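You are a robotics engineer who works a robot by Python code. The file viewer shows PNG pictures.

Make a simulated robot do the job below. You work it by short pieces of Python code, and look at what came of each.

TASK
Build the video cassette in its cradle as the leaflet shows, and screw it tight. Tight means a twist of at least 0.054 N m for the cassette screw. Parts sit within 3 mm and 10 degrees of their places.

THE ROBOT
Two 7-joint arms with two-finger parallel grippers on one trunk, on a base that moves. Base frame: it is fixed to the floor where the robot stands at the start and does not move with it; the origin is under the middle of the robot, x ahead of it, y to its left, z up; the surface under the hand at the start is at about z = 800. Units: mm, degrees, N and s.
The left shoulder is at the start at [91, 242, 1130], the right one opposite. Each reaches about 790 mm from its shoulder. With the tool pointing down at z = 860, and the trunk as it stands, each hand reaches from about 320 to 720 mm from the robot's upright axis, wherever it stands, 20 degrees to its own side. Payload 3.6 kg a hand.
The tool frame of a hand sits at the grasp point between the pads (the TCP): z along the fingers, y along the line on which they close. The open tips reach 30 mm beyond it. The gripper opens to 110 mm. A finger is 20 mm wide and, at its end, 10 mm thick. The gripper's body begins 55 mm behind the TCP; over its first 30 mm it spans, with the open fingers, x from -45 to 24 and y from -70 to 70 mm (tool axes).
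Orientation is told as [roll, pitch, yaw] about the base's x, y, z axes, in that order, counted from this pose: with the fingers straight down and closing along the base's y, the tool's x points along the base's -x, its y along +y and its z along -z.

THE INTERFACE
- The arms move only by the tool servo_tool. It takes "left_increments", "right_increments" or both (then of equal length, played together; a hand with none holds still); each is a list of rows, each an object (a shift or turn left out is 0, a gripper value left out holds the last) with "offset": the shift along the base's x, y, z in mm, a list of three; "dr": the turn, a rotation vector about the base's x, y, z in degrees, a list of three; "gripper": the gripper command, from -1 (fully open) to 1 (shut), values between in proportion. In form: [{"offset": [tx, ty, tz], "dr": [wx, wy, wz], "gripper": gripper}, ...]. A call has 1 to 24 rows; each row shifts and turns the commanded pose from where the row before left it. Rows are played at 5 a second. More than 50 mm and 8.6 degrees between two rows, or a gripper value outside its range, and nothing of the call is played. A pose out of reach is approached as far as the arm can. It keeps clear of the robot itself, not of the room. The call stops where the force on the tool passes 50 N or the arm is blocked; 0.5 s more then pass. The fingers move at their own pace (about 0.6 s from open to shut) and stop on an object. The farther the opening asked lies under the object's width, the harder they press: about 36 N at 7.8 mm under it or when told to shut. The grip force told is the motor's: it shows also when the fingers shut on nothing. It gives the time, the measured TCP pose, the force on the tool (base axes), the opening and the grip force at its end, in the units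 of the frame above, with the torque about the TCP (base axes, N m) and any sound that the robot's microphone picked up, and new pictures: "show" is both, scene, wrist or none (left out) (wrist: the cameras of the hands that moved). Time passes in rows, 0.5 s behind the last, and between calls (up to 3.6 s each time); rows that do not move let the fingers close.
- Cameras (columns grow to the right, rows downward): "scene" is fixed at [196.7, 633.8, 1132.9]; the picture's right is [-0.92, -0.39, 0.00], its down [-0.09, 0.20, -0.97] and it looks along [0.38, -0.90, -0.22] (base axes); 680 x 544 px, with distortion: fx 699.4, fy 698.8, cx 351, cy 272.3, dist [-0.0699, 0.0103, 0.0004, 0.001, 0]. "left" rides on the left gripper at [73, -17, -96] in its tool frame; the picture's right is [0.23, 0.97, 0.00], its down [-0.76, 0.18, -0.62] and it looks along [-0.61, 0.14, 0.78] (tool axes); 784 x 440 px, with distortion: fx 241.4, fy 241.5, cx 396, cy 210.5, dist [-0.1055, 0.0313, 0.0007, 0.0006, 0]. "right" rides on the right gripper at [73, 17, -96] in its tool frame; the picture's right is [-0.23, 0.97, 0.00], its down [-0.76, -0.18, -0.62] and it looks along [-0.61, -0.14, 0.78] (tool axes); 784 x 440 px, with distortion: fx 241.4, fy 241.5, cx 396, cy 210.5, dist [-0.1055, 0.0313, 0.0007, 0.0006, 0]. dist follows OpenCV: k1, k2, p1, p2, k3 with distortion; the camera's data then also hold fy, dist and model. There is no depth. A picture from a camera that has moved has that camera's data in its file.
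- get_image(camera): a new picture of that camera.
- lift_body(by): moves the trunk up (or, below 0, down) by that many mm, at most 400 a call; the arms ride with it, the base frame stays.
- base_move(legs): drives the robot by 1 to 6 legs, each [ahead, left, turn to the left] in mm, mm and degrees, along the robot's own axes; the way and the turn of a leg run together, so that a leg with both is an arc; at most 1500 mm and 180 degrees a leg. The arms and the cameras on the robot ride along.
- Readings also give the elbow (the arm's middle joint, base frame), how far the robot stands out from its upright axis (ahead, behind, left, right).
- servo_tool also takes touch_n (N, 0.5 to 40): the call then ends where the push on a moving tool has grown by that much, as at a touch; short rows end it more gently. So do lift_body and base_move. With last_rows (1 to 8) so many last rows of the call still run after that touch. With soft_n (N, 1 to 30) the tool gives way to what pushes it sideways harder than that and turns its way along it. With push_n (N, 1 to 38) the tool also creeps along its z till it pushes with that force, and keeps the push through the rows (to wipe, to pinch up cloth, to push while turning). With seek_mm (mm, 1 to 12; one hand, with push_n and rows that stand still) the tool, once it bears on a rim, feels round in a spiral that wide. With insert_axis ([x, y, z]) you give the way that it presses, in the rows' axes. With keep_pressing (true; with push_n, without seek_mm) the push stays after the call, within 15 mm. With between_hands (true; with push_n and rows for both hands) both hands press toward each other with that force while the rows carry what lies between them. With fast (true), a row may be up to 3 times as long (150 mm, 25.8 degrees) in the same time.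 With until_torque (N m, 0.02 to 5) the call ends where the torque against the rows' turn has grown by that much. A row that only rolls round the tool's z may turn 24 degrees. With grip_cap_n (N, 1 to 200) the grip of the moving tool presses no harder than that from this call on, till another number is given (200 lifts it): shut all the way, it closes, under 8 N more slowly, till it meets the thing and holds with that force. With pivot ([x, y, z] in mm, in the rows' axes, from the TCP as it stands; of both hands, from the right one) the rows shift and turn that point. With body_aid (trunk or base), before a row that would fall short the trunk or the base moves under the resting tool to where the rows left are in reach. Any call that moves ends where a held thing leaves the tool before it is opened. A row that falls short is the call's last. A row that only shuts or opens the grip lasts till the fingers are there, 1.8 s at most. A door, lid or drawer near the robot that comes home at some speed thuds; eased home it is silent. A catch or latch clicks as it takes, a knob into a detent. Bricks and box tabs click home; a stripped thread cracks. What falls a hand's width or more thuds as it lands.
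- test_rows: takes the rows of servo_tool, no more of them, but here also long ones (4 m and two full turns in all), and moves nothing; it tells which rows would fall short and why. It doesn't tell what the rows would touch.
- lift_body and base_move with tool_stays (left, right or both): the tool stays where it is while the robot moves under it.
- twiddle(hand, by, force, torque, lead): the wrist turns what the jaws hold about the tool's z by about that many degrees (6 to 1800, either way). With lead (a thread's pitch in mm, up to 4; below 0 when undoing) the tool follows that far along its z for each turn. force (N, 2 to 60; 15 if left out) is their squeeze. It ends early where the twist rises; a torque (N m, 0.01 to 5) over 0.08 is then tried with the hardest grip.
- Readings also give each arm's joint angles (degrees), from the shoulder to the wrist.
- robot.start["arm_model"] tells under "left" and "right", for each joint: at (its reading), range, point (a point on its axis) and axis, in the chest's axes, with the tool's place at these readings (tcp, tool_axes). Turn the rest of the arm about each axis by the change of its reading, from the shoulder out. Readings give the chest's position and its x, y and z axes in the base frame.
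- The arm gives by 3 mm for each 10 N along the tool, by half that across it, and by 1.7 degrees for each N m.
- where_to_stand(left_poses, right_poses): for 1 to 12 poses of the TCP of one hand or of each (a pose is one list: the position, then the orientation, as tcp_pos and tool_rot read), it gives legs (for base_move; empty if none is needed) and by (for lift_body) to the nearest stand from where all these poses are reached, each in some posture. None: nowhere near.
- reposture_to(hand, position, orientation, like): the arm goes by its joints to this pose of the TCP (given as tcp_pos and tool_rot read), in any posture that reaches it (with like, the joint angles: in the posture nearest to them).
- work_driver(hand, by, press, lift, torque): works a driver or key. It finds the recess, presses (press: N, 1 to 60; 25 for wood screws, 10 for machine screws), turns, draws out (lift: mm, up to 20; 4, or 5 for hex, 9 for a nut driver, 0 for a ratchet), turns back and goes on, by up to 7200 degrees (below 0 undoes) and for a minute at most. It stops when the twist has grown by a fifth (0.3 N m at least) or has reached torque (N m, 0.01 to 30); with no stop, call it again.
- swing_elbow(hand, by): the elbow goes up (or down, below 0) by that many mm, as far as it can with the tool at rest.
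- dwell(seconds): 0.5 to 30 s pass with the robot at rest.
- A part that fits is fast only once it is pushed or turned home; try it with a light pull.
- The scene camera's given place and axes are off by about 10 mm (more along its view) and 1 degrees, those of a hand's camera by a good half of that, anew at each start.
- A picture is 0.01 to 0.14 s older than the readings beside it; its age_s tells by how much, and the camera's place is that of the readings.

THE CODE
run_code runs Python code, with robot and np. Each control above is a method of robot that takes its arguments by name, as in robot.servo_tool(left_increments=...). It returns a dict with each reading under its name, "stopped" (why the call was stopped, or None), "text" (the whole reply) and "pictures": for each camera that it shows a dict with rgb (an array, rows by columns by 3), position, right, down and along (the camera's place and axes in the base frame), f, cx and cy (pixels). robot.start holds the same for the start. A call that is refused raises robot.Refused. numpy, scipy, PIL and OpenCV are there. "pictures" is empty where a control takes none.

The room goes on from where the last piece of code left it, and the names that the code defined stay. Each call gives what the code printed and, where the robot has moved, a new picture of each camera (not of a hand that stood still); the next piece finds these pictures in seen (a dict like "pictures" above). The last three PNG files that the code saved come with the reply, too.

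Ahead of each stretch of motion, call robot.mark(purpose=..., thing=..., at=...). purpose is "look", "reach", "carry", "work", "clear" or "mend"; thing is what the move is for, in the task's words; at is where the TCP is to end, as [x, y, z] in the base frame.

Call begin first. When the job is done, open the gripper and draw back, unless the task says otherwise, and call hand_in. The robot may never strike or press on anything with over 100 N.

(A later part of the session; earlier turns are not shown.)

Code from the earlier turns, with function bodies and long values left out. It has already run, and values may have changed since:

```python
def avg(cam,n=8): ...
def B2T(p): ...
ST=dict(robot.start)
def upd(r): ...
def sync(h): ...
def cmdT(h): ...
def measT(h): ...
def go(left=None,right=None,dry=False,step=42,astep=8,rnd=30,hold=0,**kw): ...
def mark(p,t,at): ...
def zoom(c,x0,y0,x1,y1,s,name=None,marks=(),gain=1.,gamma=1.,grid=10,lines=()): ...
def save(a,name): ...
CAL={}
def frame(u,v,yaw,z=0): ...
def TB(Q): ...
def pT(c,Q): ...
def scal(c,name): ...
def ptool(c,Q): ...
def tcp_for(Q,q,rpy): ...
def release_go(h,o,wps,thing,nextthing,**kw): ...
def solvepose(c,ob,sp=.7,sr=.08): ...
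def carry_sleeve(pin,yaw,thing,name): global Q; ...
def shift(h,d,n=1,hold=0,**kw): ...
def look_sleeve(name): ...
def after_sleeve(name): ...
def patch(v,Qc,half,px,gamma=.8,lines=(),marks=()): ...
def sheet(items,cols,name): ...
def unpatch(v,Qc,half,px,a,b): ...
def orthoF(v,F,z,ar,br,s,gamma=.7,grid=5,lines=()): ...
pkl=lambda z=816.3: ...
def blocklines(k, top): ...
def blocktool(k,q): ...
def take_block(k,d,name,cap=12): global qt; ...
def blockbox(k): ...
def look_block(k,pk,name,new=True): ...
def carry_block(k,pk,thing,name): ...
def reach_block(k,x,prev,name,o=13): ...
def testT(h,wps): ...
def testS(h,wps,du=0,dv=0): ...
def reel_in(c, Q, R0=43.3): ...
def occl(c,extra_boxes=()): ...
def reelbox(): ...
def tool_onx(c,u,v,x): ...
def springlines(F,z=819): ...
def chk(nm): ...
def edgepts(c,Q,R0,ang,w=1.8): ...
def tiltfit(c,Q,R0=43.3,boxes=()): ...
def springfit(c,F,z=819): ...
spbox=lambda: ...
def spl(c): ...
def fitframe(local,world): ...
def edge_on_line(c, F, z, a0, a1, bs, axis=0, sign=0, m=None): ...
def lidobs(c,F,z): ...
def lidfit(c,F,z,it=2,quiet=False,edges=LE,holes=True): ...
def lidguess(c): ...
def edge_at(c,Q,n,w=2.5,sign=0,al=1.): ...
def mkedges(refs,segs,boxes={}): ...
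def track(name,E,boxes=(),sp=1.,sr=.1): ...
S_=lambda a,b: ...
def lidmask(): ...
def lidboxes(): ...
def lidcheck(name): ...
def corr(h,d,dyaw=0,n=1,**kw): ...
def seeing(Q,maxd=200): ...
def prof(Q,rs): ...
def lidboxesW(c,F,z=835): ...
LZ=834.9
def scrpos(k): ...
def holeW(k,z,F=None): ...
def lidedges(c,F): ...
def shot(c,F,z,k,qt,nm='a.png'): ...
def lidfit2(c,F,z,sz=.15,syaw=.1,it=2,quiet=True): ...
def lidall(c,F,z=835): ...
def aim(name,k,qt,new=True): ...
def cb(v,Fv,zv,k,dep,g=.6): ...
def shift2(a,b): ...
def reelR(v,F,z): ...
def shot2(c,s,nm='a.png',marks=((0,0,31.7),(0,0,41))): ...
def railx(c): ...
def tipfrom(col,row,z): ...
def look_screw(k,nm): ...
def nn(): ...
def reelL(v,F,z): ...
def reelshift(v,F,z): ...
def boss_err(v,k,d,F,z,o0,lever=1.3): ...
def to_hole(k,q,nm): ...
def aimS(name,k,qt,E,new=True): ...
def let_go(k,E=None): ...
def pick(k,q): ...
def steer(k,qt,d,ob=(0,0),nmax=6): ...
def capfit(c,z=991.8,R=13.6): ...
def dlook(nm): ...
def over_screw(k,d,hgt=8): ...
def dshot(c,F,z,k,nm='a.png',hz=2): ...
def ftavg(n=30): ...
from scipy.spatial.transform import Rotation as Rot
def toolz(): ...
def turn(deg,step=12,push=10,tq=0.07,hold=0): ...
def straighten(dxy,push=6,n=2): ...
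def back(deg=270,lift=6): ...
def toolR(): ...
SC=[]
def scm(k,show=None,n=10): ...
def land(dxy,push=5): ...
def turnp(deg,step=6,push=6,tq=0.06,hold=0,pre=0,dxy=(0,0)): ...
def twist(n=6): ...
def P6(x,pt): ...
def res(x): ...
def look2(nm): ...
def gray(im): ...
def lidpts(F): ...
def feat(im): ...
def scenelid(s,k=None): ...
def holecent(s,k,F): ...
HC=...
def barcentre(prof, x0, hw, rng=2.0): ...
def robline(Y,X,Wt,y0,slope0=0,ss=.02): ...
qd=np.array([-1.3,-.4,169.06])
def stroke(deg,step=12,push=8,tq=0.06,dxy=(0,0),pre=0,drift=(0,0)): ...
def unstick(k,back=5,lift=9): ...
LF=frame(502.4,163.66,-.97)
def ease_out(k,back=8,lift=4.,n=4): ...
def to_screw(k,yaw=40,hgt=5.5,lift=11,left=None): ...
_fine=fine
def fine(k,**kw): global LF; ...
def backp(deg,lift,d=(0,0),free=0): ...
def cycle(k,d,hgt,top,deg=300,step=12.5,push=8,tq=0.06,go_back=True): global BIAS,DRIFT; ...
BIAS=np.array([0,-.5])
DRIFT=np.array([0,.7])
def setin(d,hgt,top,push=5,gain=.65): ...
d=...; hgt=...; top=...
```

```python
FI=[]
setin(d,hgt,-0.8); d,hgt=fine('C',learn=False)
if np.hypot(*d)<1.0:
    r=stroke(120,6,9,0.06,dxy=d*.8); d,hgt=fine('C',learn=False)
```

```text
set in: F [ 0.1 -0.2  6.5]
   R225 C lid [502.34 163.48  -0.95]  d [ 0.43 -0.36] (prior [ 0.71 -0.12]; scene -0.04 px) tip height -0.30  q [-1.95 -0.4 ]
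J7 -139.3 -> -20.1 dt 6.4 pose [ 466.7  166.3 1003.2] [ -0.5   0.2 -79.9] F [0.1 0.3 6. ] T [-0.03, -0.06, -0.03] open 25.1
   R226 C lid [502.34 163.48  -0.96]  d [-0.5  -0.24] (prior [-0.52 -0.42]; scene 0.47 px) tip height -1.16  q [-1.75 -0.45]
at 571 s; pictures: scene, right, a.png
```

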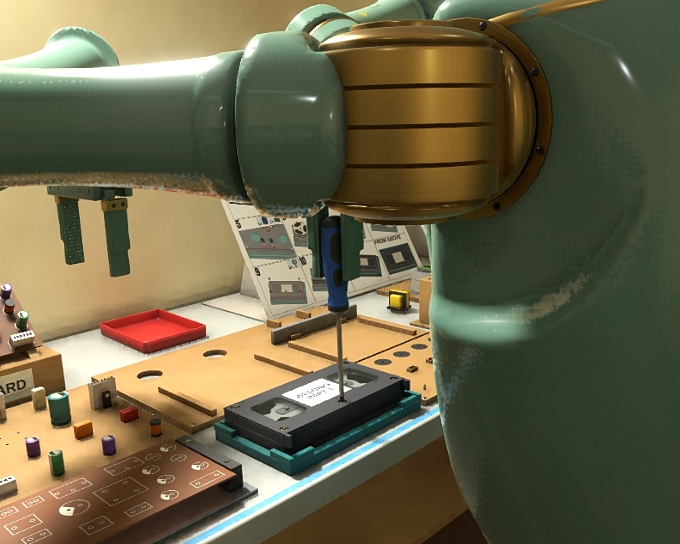

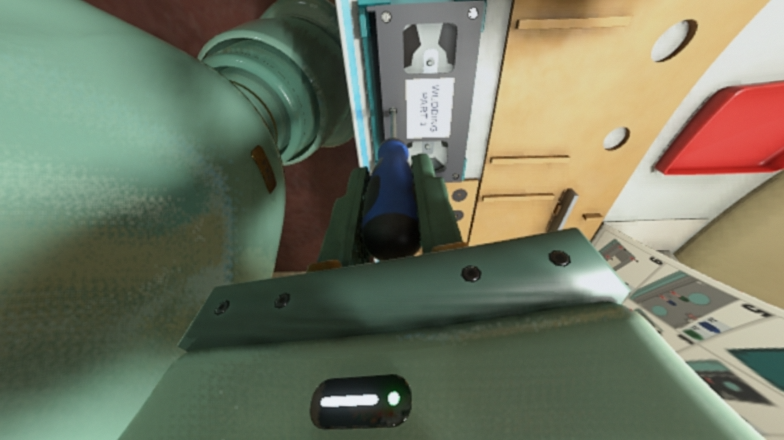

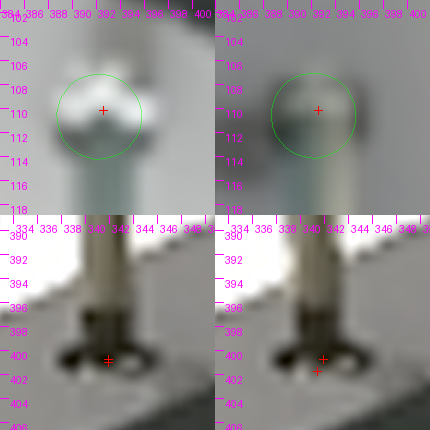

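```python
r=stroke(90,6,9,0.06,dxy=d*1.1); d,hgt=fine('C',learn=False)
```

```text
J7 -20.1 -> 69.5 dt 4.2 pose [ 464.9  164.6 1003. ] [  -0.2    0.  -169.6] F [0.8 0.1 9.1] T [-0.01, -0.12, 0.03] open 25.1
   R227 C lid [502.33 163.48  -0.93]  d [1.04 0.59] (prior [0.26 0.35]; scene -1.17 px) tip height -0.82  q [-2.39 -0.3 ]
at 575 s; pictures: scene, right, a.png
```

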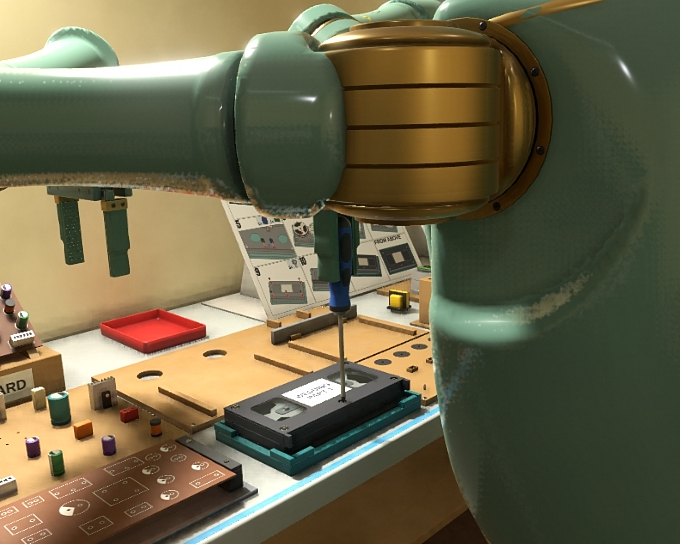

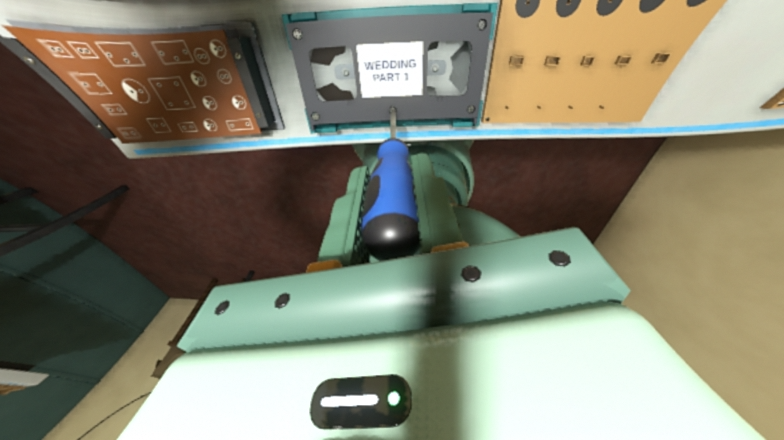

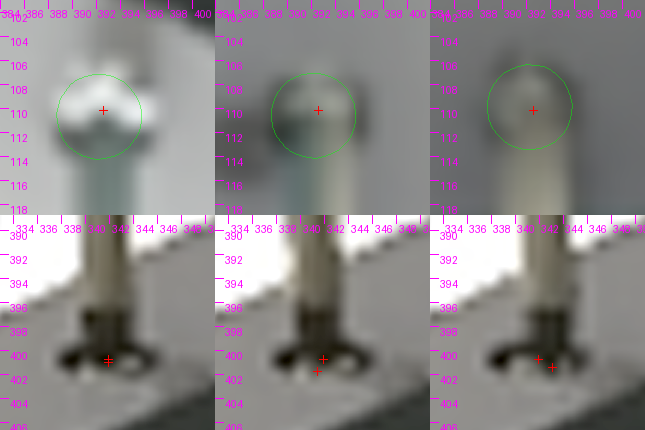

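```python
r=stroke(24,6,7,0.06,dxy=d*.6); d,hgt=fine('C',learn=False)
if not r['stopped']:
    r=stroke(66,4.4,7,0.06,dxy=d*.5); d,hgt=fine('C',learn=False)
```

```text
J7 69.5 -> 92.9 dt 1.2 pose [ 466.4  162.9 1002.5] [ -0.4  -0.7 166.3] F [-0.1 -1.   6.4] T [-0.02, -0.04, 0.03] open 25.1
   R228 C lid [502.31 163.49  -0.92]  d [1.36 0.01] (prior [ 0.47 -0.03]; scene -1.08 px) tip height -1.05  q [-2.44 -0.15]
J7 92.9 -> 157.0 dt 3.5 pose [ 467.3  163.3 1001.6] [  1.2  -0.6 100.3] F [ 0.1 -0.3  7.2] T [-0.03, 0.08, 0.02] open 25.1
   R229 C lid [502.24 163.49  -0.9 ]  d [ 0.43 -0.25] (prior [ 0.36 -0.81]; scene -0.22 px) tip height -1.57  q [-1.04 -0.23]
at 580 s; pictures: scene, right, a.png
```

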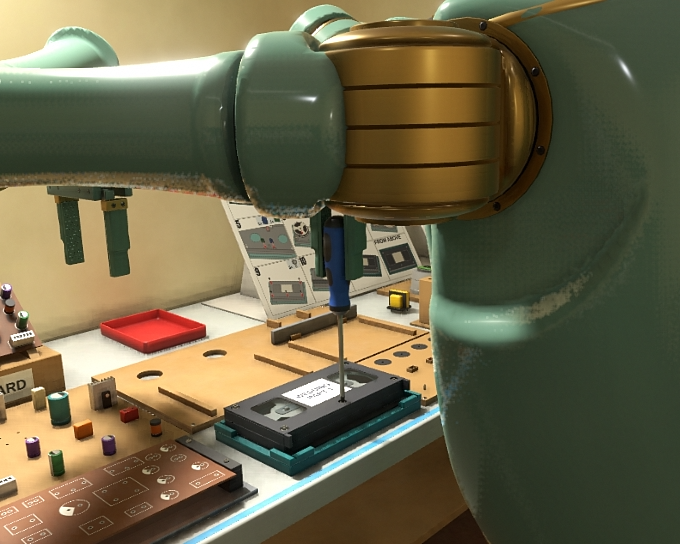

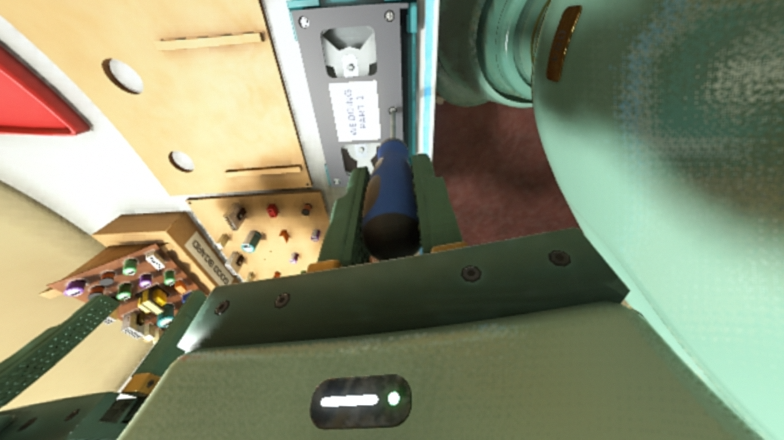

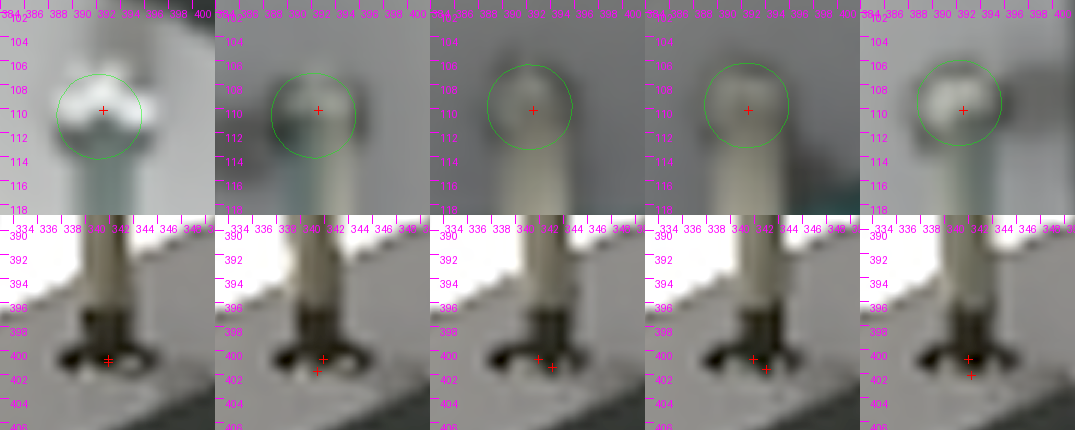

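```python
FI=[]
backp(300,6.2,d*.7+BIAS); d,hgt=fine('C')
setin(d,hgt,-0.8,push=4); d,hgt=fine('C',learn=False)
def hunt(k,d,n=4,deg=36,push=5,lim=-2.2):
    for i in range(n):
        if ST['right_joint angles'][6]>125: return d,None,'limit'
        r=stroke(deg,4.5,push,0.06,dxy=d*.6); d,h=fine(k,learn=False)
        if r['stopped']: return d,h,'stop'
        if h<lim: return d,h,'in'
    return d,h,'not yet'
if np.hypot(*d)<1.0:
    d,hgt,st=hunt('C',d,3); print(st)
```

```text
back: J7 -138.8 [ 462.4  163.8 1006.4] [-0.2  0.2 40.2] F [-0.4  0.1 -1.2]
   R230 C lid [502.25 163.49  -0.91]  d [1.39 1.35] (prior [1.44 1.4 ]; scene -1.81 px) tip height 3.24  q [-1.64 -0.4 ]
set in: F [-0.4  0.1  4.4]
   R231 C lid [502.24 163.48  -0.9 ]  d [ 0.32 -0.48] (prior [ 0.44 -0.38]; scene 0.09 px) tip height -0.44  q [-1.76 -0.4 ]
J7 -138.6 -> -103.7 dt 1.9 pose [ 463.8  166.4 1002.3] [-0.2  0.2  4.6] F [ 0.  -1.   3.2] T [-0.06, 0.0, 0.07] open 25.1
   R232 C lid [502.24 163.49  -0.91]  d [ 0.03 -0.73] (prior [-0.02 -0.74]; scene 0.44 px) tip height -1.31  q [-1.57 -0.41]
J7 -103.7 -> -67.6 dt 2.1 pose [ 463.5  166.  1002.7] [  0.    0.2 -31.5] F [-0.8 -0.8  3.5] T [-0.04, 0.06, 0.0] open 25.1
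   R233 C lid [502.24 163.5   -0.89]  d [-0.44 -0.09] (prior [-0.48 -0.09]; scene 0.35 px) tip height -1.08  q [-1.58 -0.42]
J7 -67.6 -> -31.9 dt 2.1 pose [ 464.8  167.5 1003. ] [ -0.3  -0.4 -67.6] F [ 0.  -0.1  4.7] T [-0.06, 0.0, 0.04] open 25.1
   R234 C lid [502.25 163.49  -0.9 ]  d [0.14 0.37] (prior [0.11 0.05]; scene -0.40 px) tip height -0.72  q [-1.9  -0.56]
not yet
at 591 s; pictures: scene, right, a.png
```

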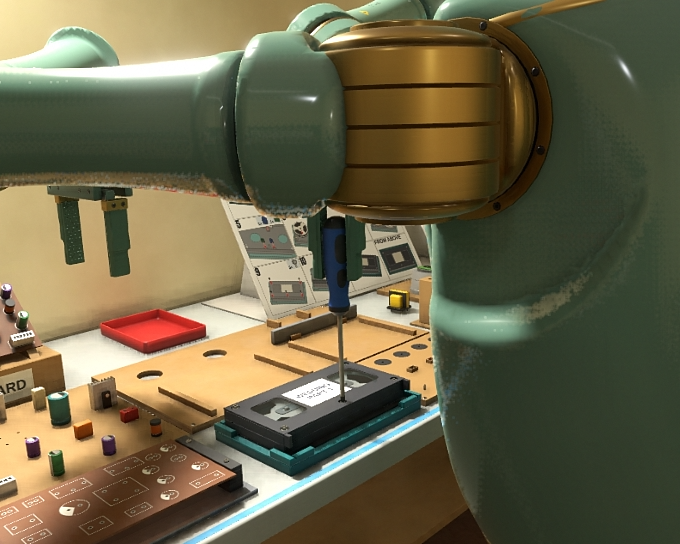

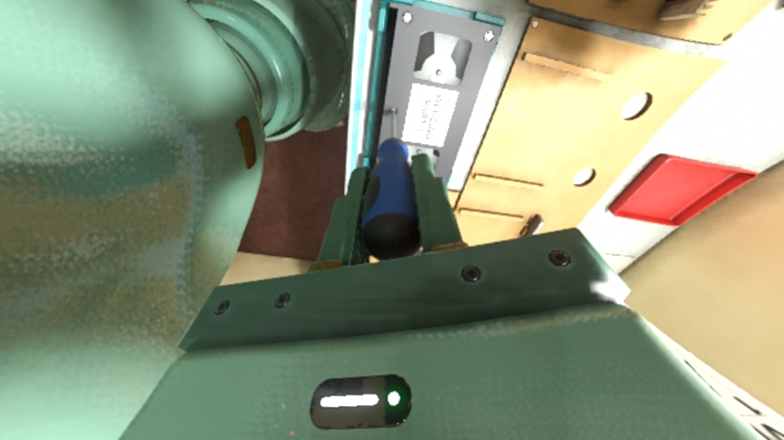

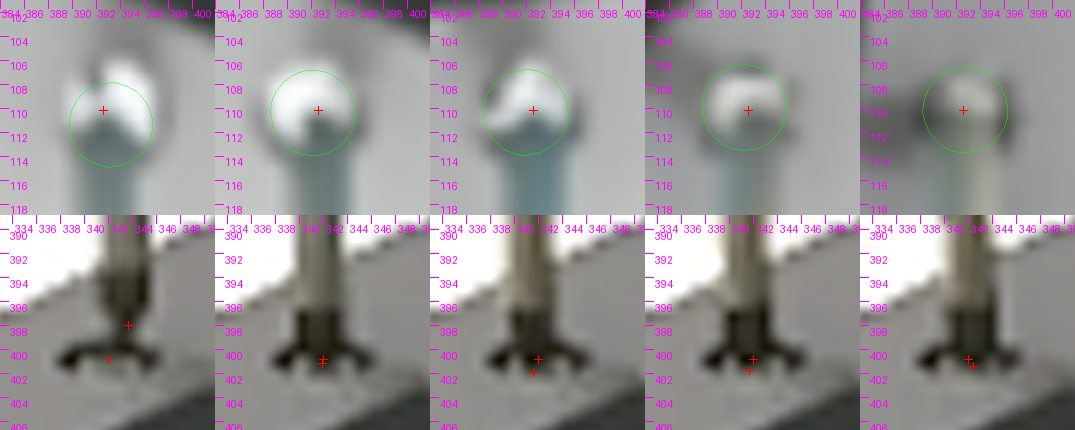

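```python
ims=[]
for n in ['R230','R231','R232','R233','R234']:
    c=CAL[n]; a=c['rgb'][100:122,383:403].astype(float); lo,hi=np.percentile(a,[1,99.5]); im=np.clip((c['rgb']-lo)/(hi-lo),0,1)*255
    ims.append(zoom(im.astype(np.uint8),385,102,400,120,18,None,grid=2,marks=ptool(c,[qd]))[:320,:270])
im2=[zoom(SC[i],335,393,350,405,18,None,gamma=.6,grid=2)[:215,:270] for i in range(-5,0)]
save(np.vstack([np.hstack(ims),np.hstack(im2)]),'a.png')
```

```text
at 591 s; pictures: a.png
```

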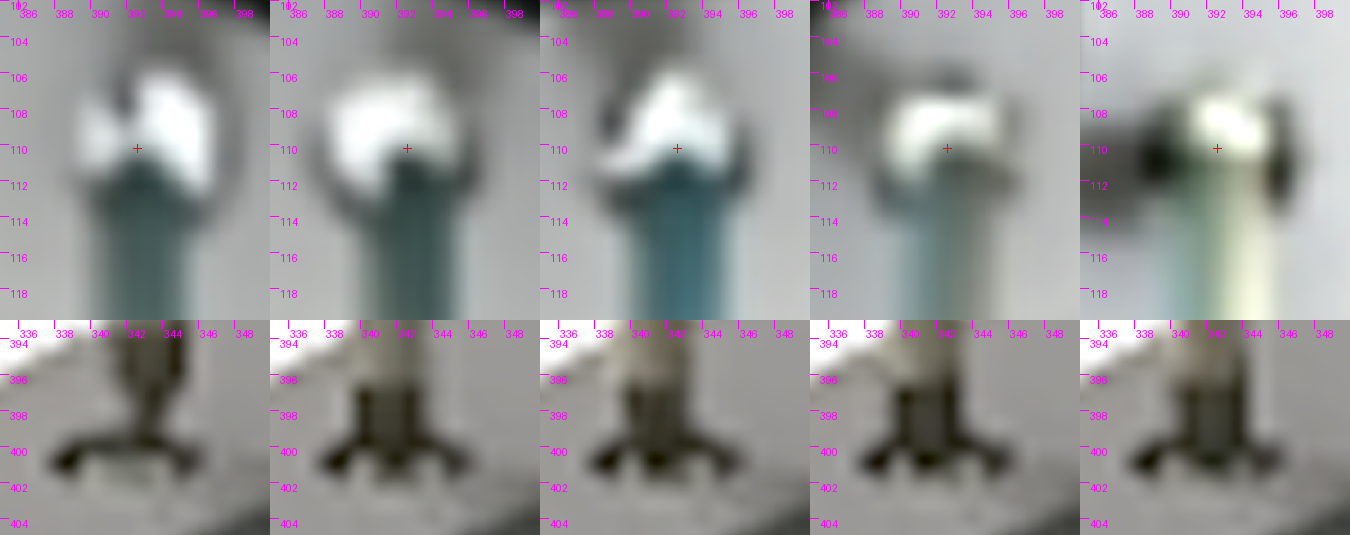

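```python
qd[1]=-.25
d,hgt,st=hunt('C',np.array([.35,0]),4,deg=40,push=6); print(st)
```

```text
J7 -31.9 -> 7.5 dt 2.3 pose [466.1 167.  999.2] [  -0.4   -0.4 -107.7] F [-0.8  0.3  3.7] T [0.18, 0.14, 0.03] open 25.1
   R235 C lid [502.24 163.38  -0.9 ]  d [-0.17  0.24] (prior [-0.34 -0.14]; scene -0.07 px) tip height -4.17  q [-2.03 -0.3 ]
in
at 593 s; pictures: scene, right, a.png
```

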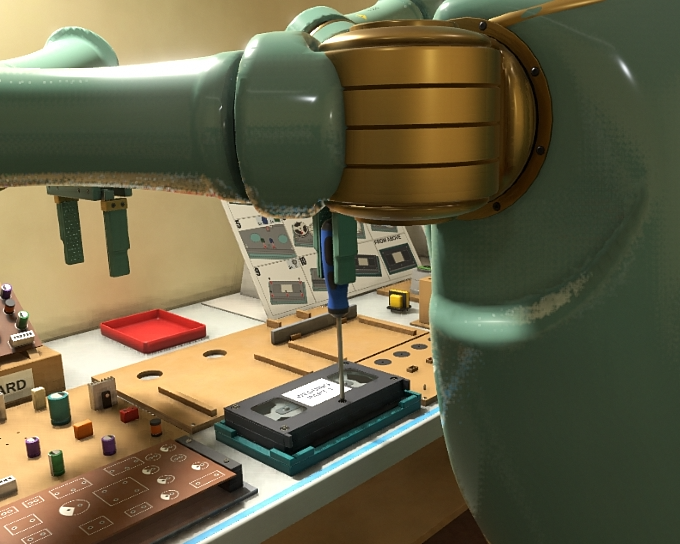

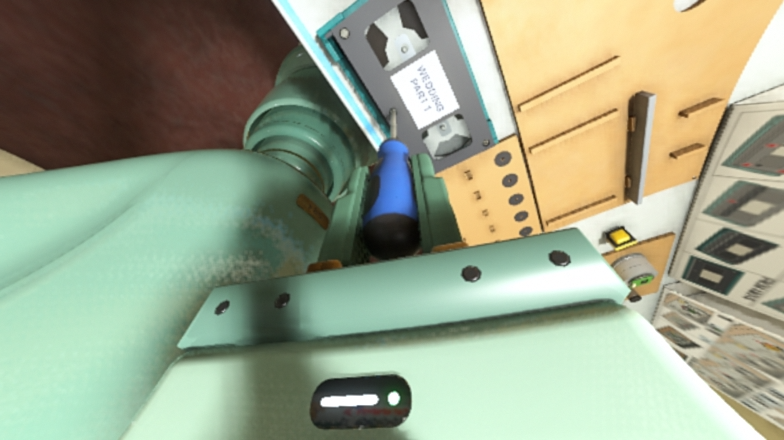

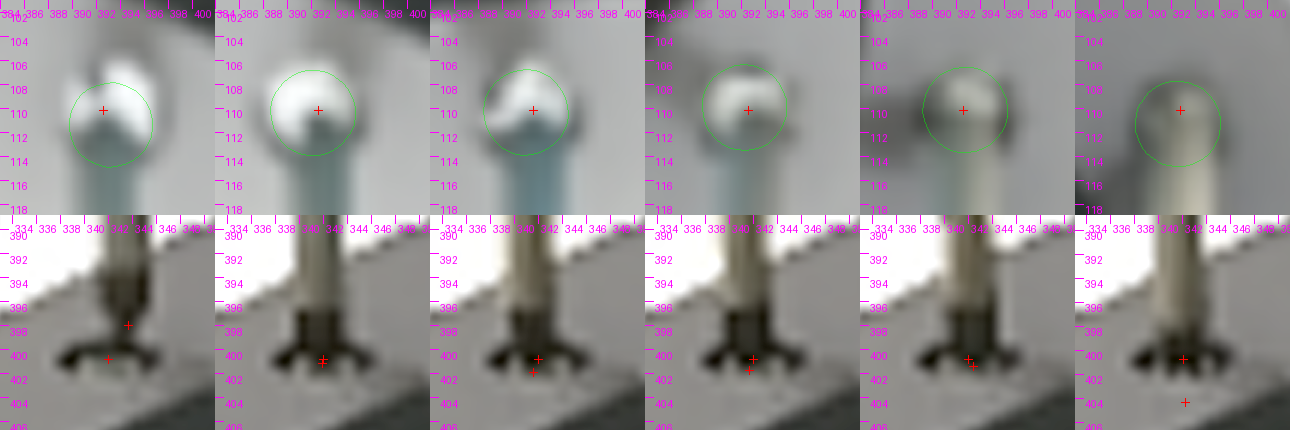

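```python
r=stroke(88,4,12,0.06,pre=2); d,hgt=fine('C',learn=False)
```

```text
>> stopped in row 14 (right hand): the torque grew by the amount asked; the commanded pose is now the measured one
J7 7.5 -> 51.7 dt 4.9 pose [466.3 166.6 999.9] [   0.    -0.4 -152. ] F [-0.4 -0.  -2.2] T [0.07, 0.02, 0.05] open 25.1
   R236 C lid [502.24 163.3   -0.91]  d [-0.04  0.15] (prior [-0.49 -0.12]; scene -0.11 px) tip height -3.68  q [-2.13 -0.22]
at 598 s; pictures: scene, right, a.png
```

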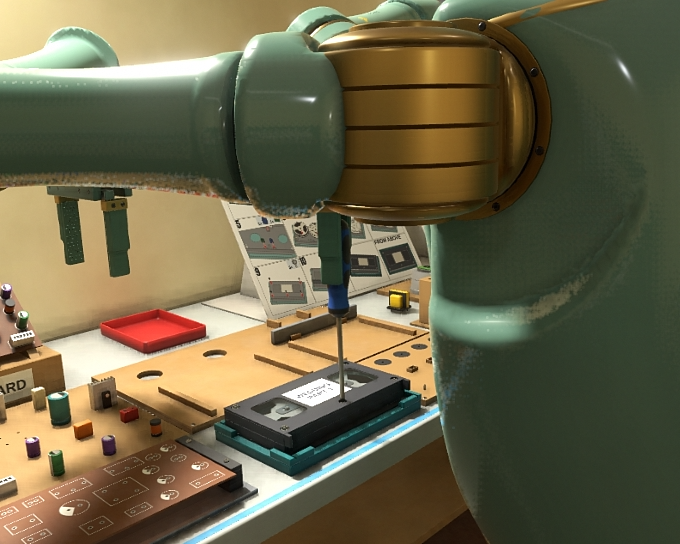

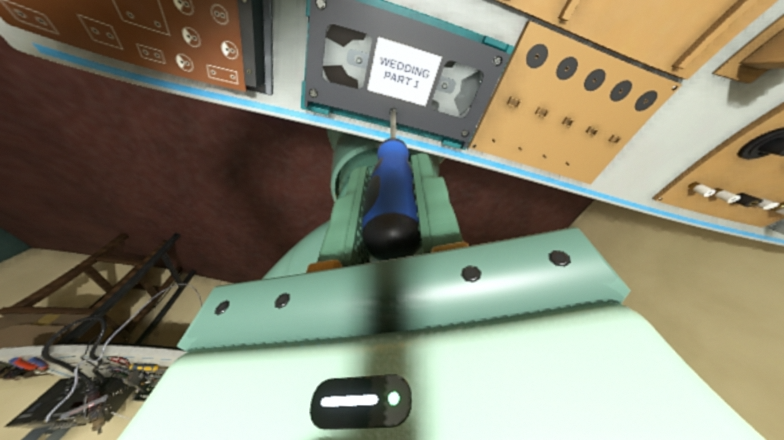

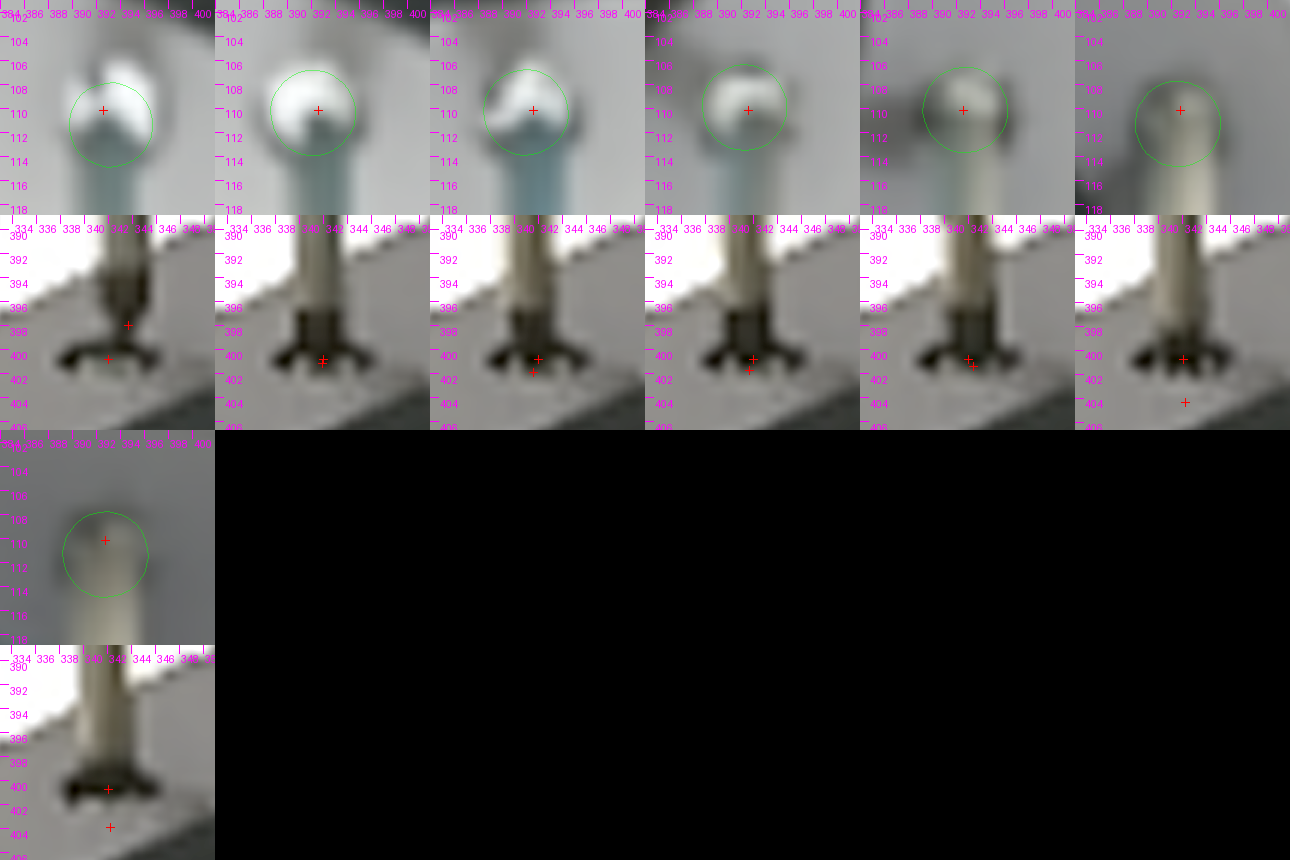

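```python
def ease_out(k,back=10,lift=8.):
    a=toolz(); rows=[{'dr':[float(x) for x in -a*b*back],'offset':[0,0,l*lift]} for b,l in ((.3,.15),(.3,.15),(.2,.15),(.1,.2),(.1,.35))]
    r=upd(robot.servo_tool(right_increments=rows,pivot=[float(x) for x in toolR()@np.array(qd)])); sync('right')
    if r['stopped']: print(r['stopped'])
    print('out: J7',ST['right_joint angles'][6],'F',B2T(ST['right_ft_force']).round(1),'T',ST['right_torque'])
    s=scal(avg('scene',8),'S31'); print('lid',scenelid(s,k)[1].round(2)); u,v=pT(s,holeW(k,LZ,LF))[0]+HC[k]
    save(zoom(s,u-25,v-18,u+25,v+18,12,None,gamma=.7,grid=5,marks=[(u,v)]),'b.png')
r=stroke(10,2.5,12,0.06,pre=2)
mark('clear','cassette screw',(466,166,1004))
ease_out('C',10,8.5 if not r['stopped'] else 4)
```

```text
J7 51.7 -> 60.6 dt 2.3 pose [468.  167.6 999.7] [   0.4   -0.7 -161.4] F [-0.2 -0.8  9.2] T [-0.12, 0.17, 0.11] open 25.1
out: J7 50.9 F [-0.1  0.2 -1.7] T [0.03, -0.02, 0.05]
lid [502.02 162.79  -0.84]
at 602 s; pictures: scene, right, b.png
```

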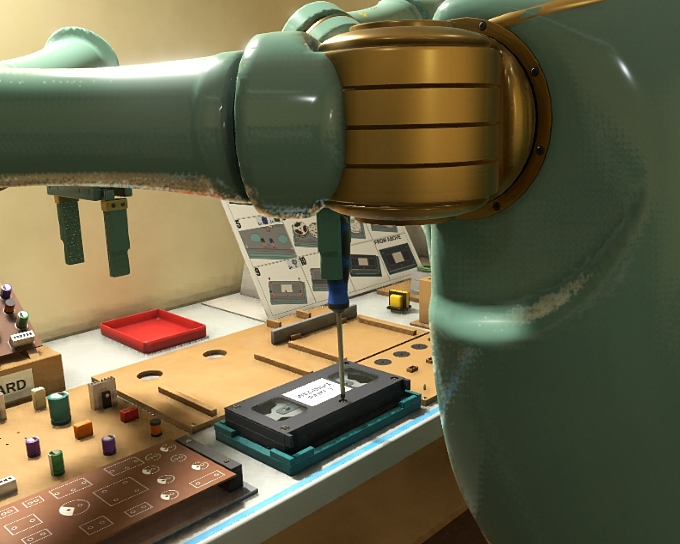

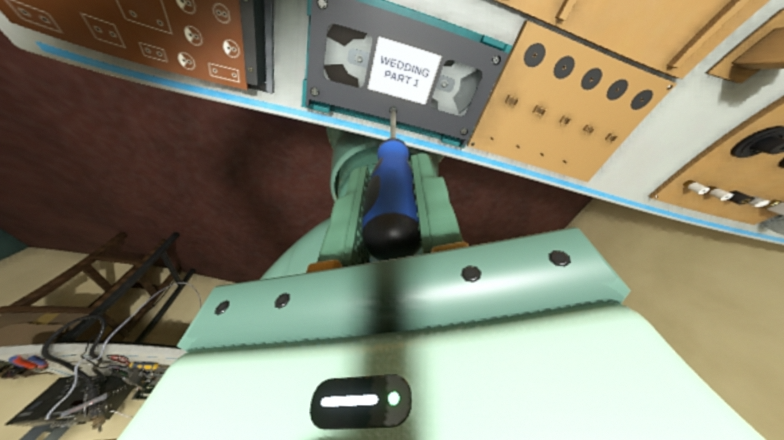

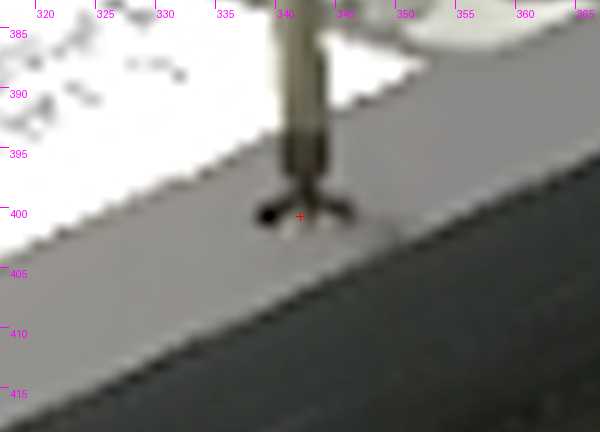

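```python
LF=frame(502.02,162.79,-.84); qd=np.array([-1.85,-.35,169.06]); sync('left'); pl,rl=cmdT('left'); print(pl,rl)
wl=[((712,360,1012),None,None)]
print(testT('left',[((712,360,1012),tuple(rl))]))
FI=[]; to_screw('FL',lift=9,left=wl); d,hgt=fine('FL'); print(B2T(ST['left_elbow']).round())
```

```text
[727.97865054 290.57552264 999.3       ] [  0.1  -0.2 -90.2]
every row is in reach
  >> left joints allow a turn about the tool's z of: [190.0, -210.0]
  >> right joints allow a turn about the tool's z of: [310.0, -30.0]
  >> left joints allow a turn about the tool's z of: [190.0, -210.0]
  >> right joints allow a turn about the tool's z of: [320.0, -30.0]
left meas [ 711.3  360.6 1010.9] [  0.1  -0.2 -90.2] cmd [ 712.  360. 1012.] [  0.1  -0.2 -90.2] F [ 0.4  0.8 -0.3] open 94.3 grip 0.0 q [102.1, 41.4, -78.3, 85.5, 135.2, -127.7, -0.5]
right meas [ 462.3  247.4 1007.8] [ 0.1  0.2 40.1] cmd [ 462.4  246.9 1009.5] [ 0.  0. 40.] F [ 0.3  0.3 -0.8] open 25.1 grip 35.6 q [126.9, -13.1, -97.0, 95.6, -92.2, 90.2, -142.7]
   R237 FL lid [502.01 162.84  -0.87]  d [1.47 1.05] (prior [1.7  1.25]; scene -1.79 px) tip height 3.54  q [-2.15 -0.34]
[ 487.  535. 1140.]
at 608 s; pictures: scene, right, left, a.png
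```

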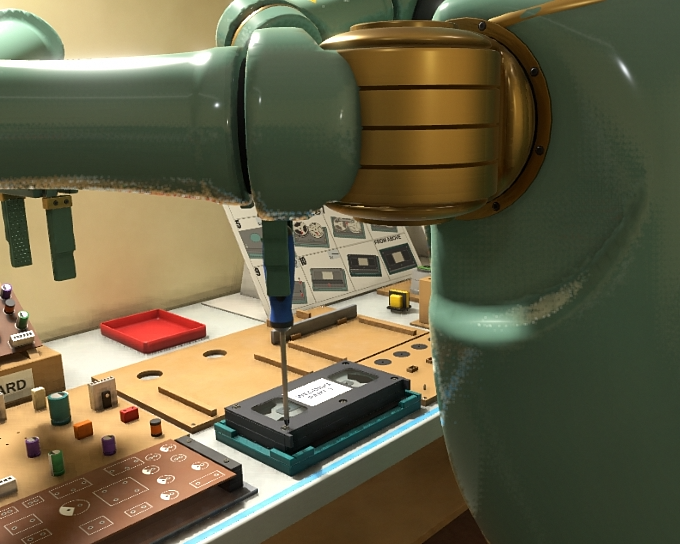

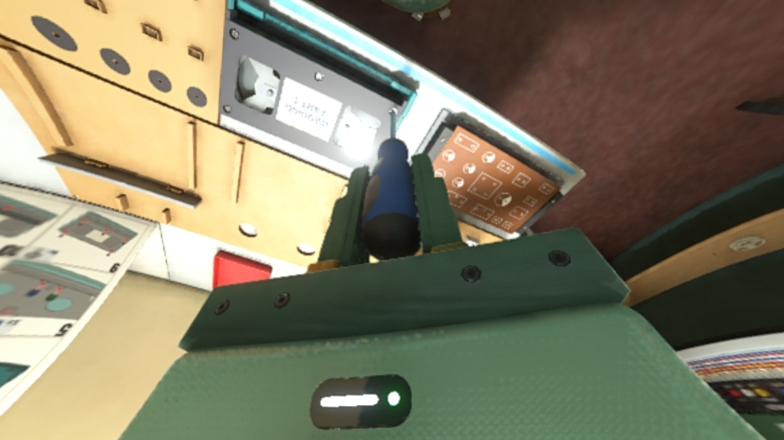

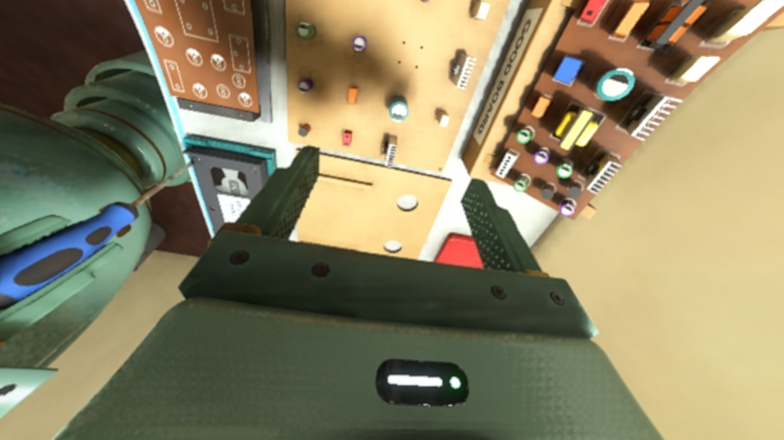

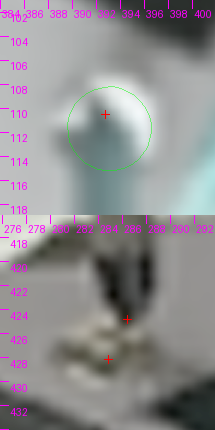

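```python
mark('work','cassette screw',(464,248,1003))
FI=[]; top=2.0; BIAS=np.array([.3,-.3]); DRIFT=np.array([0,.7])
for i in range(3):
    d,hgt,top,st=cycle('FL',d,hgt,top); print('==',st,round(top,2),BIAS.round(2),DRIFT.round(2))
    if st!='ok': break
```

```text
set in: F [-0.9 -0.3  6.3]
   R238 FL lid [502.   162.85  -0.87]  d [1.5  0.03] (prior [1.69 0.2 ]; scene -1.06 px) tip height 1.92  q [-2.25 -0.34]
off the middle: again
   R239 FL lid [502.01 162.84  -0.87]  d [1.47 0.18] (prior [1.72 0.4 ]; scene -1.14 px) tip height 4.66  q [-2.33 -0.34]
set in: F [-0.3 -0.4  6. ]
   R240 FL lid [502.01 162.85  -0.87]  d [0.78 0.47] (prior [0.57 0.29]; scene -0.92 px) tip height 2.64  q [-1.89 -0.35]
J7 -142.8 -> 155.6 dt 5.3 pose [ 465.9  246.6 1004.9] [  0.6   0.2 100.4] F [ 0.2 -0.8  6.6] T [-0.09, 0.12, 0.01] open 25.1
   R241 FL lid [502.01 162.85  -0.87]  d [-0.25  1.13] (prior [-0.28  0.72]; scene -0.72 px) tip height 1.48  q [-1.77 -0.24]
back: J7 -143.2 [ 462.6  248.6 1010.6] [-0.6  0.1 40. ] F [ 0.3  0.9 -1.2]
   R242 FL lid [502.01 162.86  -0.88]  d [-0.55 -0.13] (prior [-0.56 -0.14]; scene 0.49 px) tip height 5.40  q [-2.15 -0.35]
== ok 2.09 [ 0.11 -0.35] [-0.06  0.98]
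set in: F [0.3 0.5 4.1]
   R243 FL lid [502.01 162.85  -0.88]  d [ 0.2  -0.55] (prior [ 0.16 -0.58]; scene 0.27 px) tip height 2.02  q [-2.12 -0.35]
J7 -142.8 -> 157.0 dt 5.3 pose [ 463.1  248.2 1004.8] [ 0.1  0.3 99.8] F [0.5 0.7 7. ] T [0.05, -0.15, -0.01] open 25.1
   R244 FL lid [502.01 162.86  -0.88]  d [0.47 0.18] (prior [ 0.45 -0.07]; scene -0.49 px) tip height 0.46  q [-1.92 -0.28]
back: J7 -143.1 [ 463.6  248.6 1006.8] [ 0.   0.2 40.2] F [-0.6 -1.  -0.4]
   R245 FL lid [502.02 162.85  -0.88]  d [ 0.41 -0.03] (prior [ 0.33 -0.11]; scene -0.28 px) tip height 3.83  q [-2.05 -0.35]
== ok 1.47 [ 0.25 -0.36] [0.05 1.03]
set in: F [0.3 0.2 5.7]
   R246 FL lid [502.01 162.85  -0.88]  d [ 0.61 -0.12] (prior [ 0.55 -0.18]; scene -0.34 px) tip height 0.91  q [-2.02 -0.35]
J7 -142.5 -> 156.4 dt 5.2 pose [ 464.5  248.  1003.2] [  0.3   0.4 100. ] F [ 0.9 -1.6  6.5] T [-0.18, -0.01, 0.0] open 25.1
   R247 FL lid [501.99 162.89  -0.89]  d [-0.3   1.21] (prior [-0.35  0.56]; scene -0.77 px) tip height -0.13  q [-1.48 -0.18]
back: J7 -143.3 [ 462.6  250.  1007.6] [-0.2  0.3 40.2] F [ 0.3 -0.1 -1.5]
   R248 FL lid [501.99 162.88  -0.9 ]  d [ 0.78 -0.3 ] (prior [ 0.66 -0.41]; scene -0.34 px) tip height 3.83  q [-1.94 -0.35]
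== ok 0.36 [ 0.52 -0.46] [-0.02  1.33]
at 640 s; pictures: scene, a.png
```

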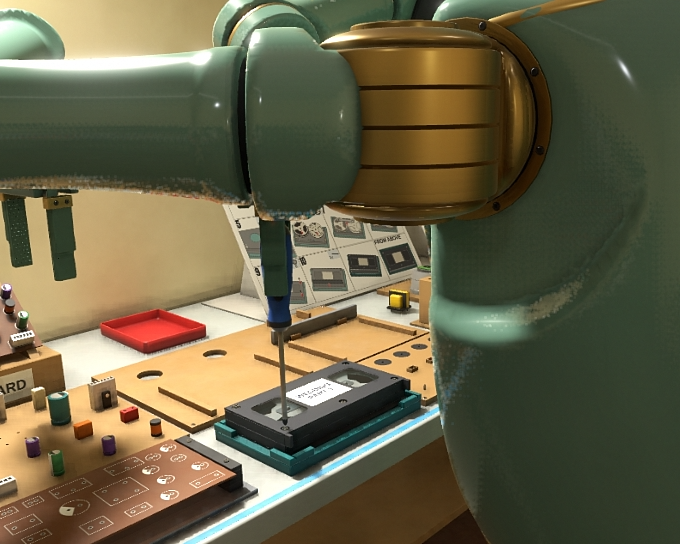

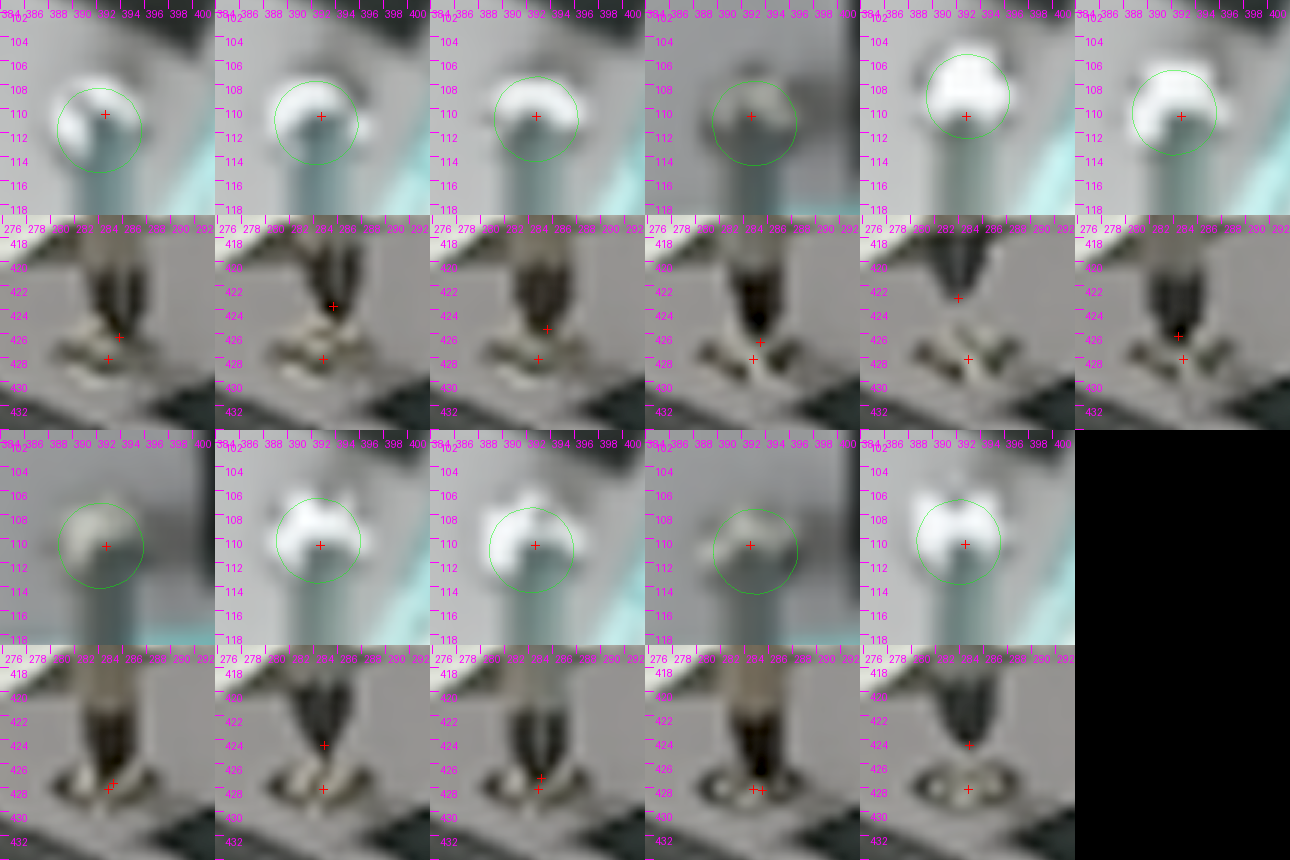

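```python
FI=[]
for i in range(2):
    d,hgt,top,st=cycle('FL',d,hgt,top); print('==',st,round(top,2),BIAS.round(2),DRIFT.round(2))
    if st!='ok': break
```

```text
set in: F [0.3 1.  7. ]
   R249 FL lid [501.99 162.89  -0.89]  d [-1.01 -0.43] (prior [-1.23 -0.62]; scene 1.01 px) tip height 0.36  q [-1.73 -0.36]
J7 -143.0 -> 156.9 dt 5.5 pose [ 463.   249.1 1002.3] [ -0.3   0.6 100.2] F [ 0.7 -1.5  6. ] T [-0.34, 0.05, 0.02] open 25.1
   R250 FL lid [501.93 162.97  -0.89]  d [-1.37 -0.11] (prior [-1.4  -0.46]; scene 1.00 px) tip height -0.84  q [-1.68 -0.26]
back: J7 -142.3 [ 461.6  249.4 1007. ] [-0.  -0.1 40.2] F [ 0.5  0.4 -1.3]
   R251 FL lid [501.95 162.97  -0.91]  d [ 1.16 -2.3 ] (prior [ 1.44 -2.06]; scene 0.93 px) tip height 3.25  q [-2.39 -0.34]
== ok -0.19 [ 0.93 -1.27] [-0.36  1.3 ]
set in: F [-0.2 -0.9  6.4]
   R252 FL lid [501.93 162.98  -0.89]  d [ 0.33 -0.64] (prior [ 0.4  -0.58]; scene 0.25 px) tip height 0.23  q [-2.3  -0.34]
J7 -142.0 -> 158.1 dt 6.1 pose [ 460.4  249.6 1003.2] [ -0.8   0.2 100.3] F [ 0.8 -0.4  8.2] T [-0.07, -0.02, 0.04] open 25.1
   R253 FL lid [501.89 163.05  -0.9 ]  d [ 0.89 -1.17] (prior [ 0.86 -1.6 ]; scene 0.20 px) tip height -0.63  q [-1.8  -0.24]
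back: J7 -142.1 [ 463.4  245.1 1004.6] [ 0.4 -0.6 40.4] F [-0.9  0.  -1.3]
   R254 FL lid [501.9  163.03  -0.9 ]  d [-1.27  0.8 ] (prior [-1.17  0.9 ]; scene 0.30 px) tip height 1.47  q [-2.35 -0.34]
== ok -0.32 [ 0.49 -0.98] [-0.14  1.01]
at 662 s; pictures: scene, right, a.png
```

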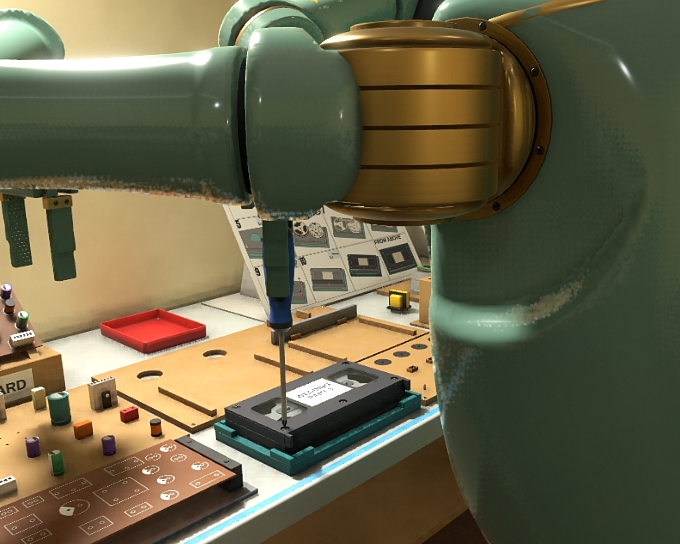

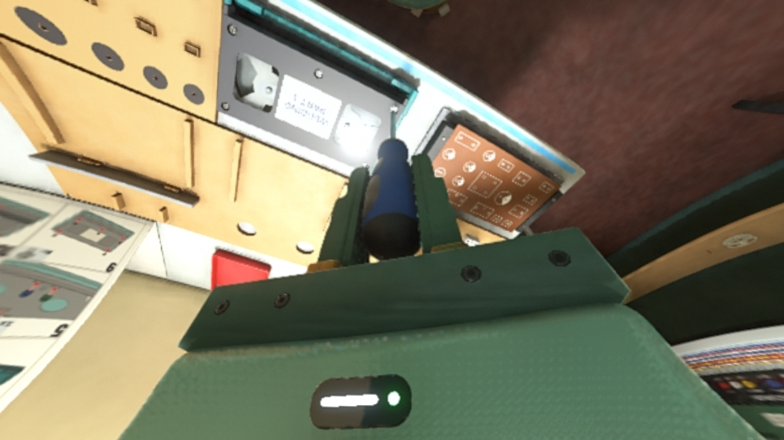

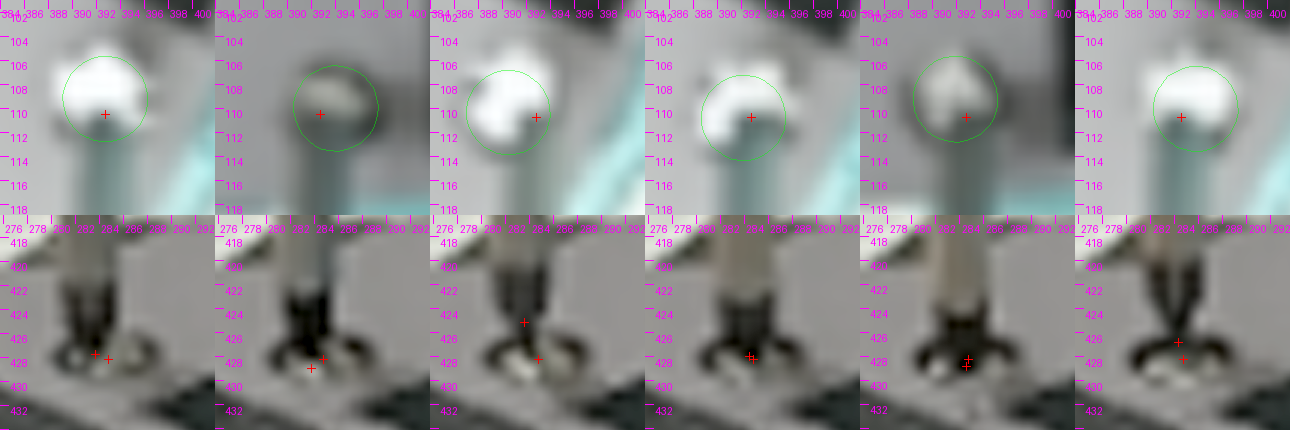

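```python
FI=[]
def hunt(k,d,n=4,deg=45,push=6,lim=-2.3):
    h=None
    for i in range(n):
        if ST['right_joint angles'][6]>122: return d,h,'limit'
        r=stroke(deg,5,push,0.06,dxy=d*.6); d,h=fine(k,learn=False)
        if r['stopped']: return d,h,'stop'
        if h<lim: return d,h,'in'
    return d,h,'not yet'
setin(d,hgt,-0.7,push=4); d,hgt=fine('FL',learn=False)
if np.hypot(*d)<1.1:
    d,hgt,st=hunt('FL',d,5); print(st)
```

```text
set in: F [ 0.5 -1.3  3.4]
   R255 FL lid [501.89 163.03  -0.9 ]  d [-0.94 -0.97] (prior [-1.05 -1.07]; scene 1.37 px) tip height -1.04  q [-2.13 -0.35]
at 664 s; pictures: scene, a.png
```

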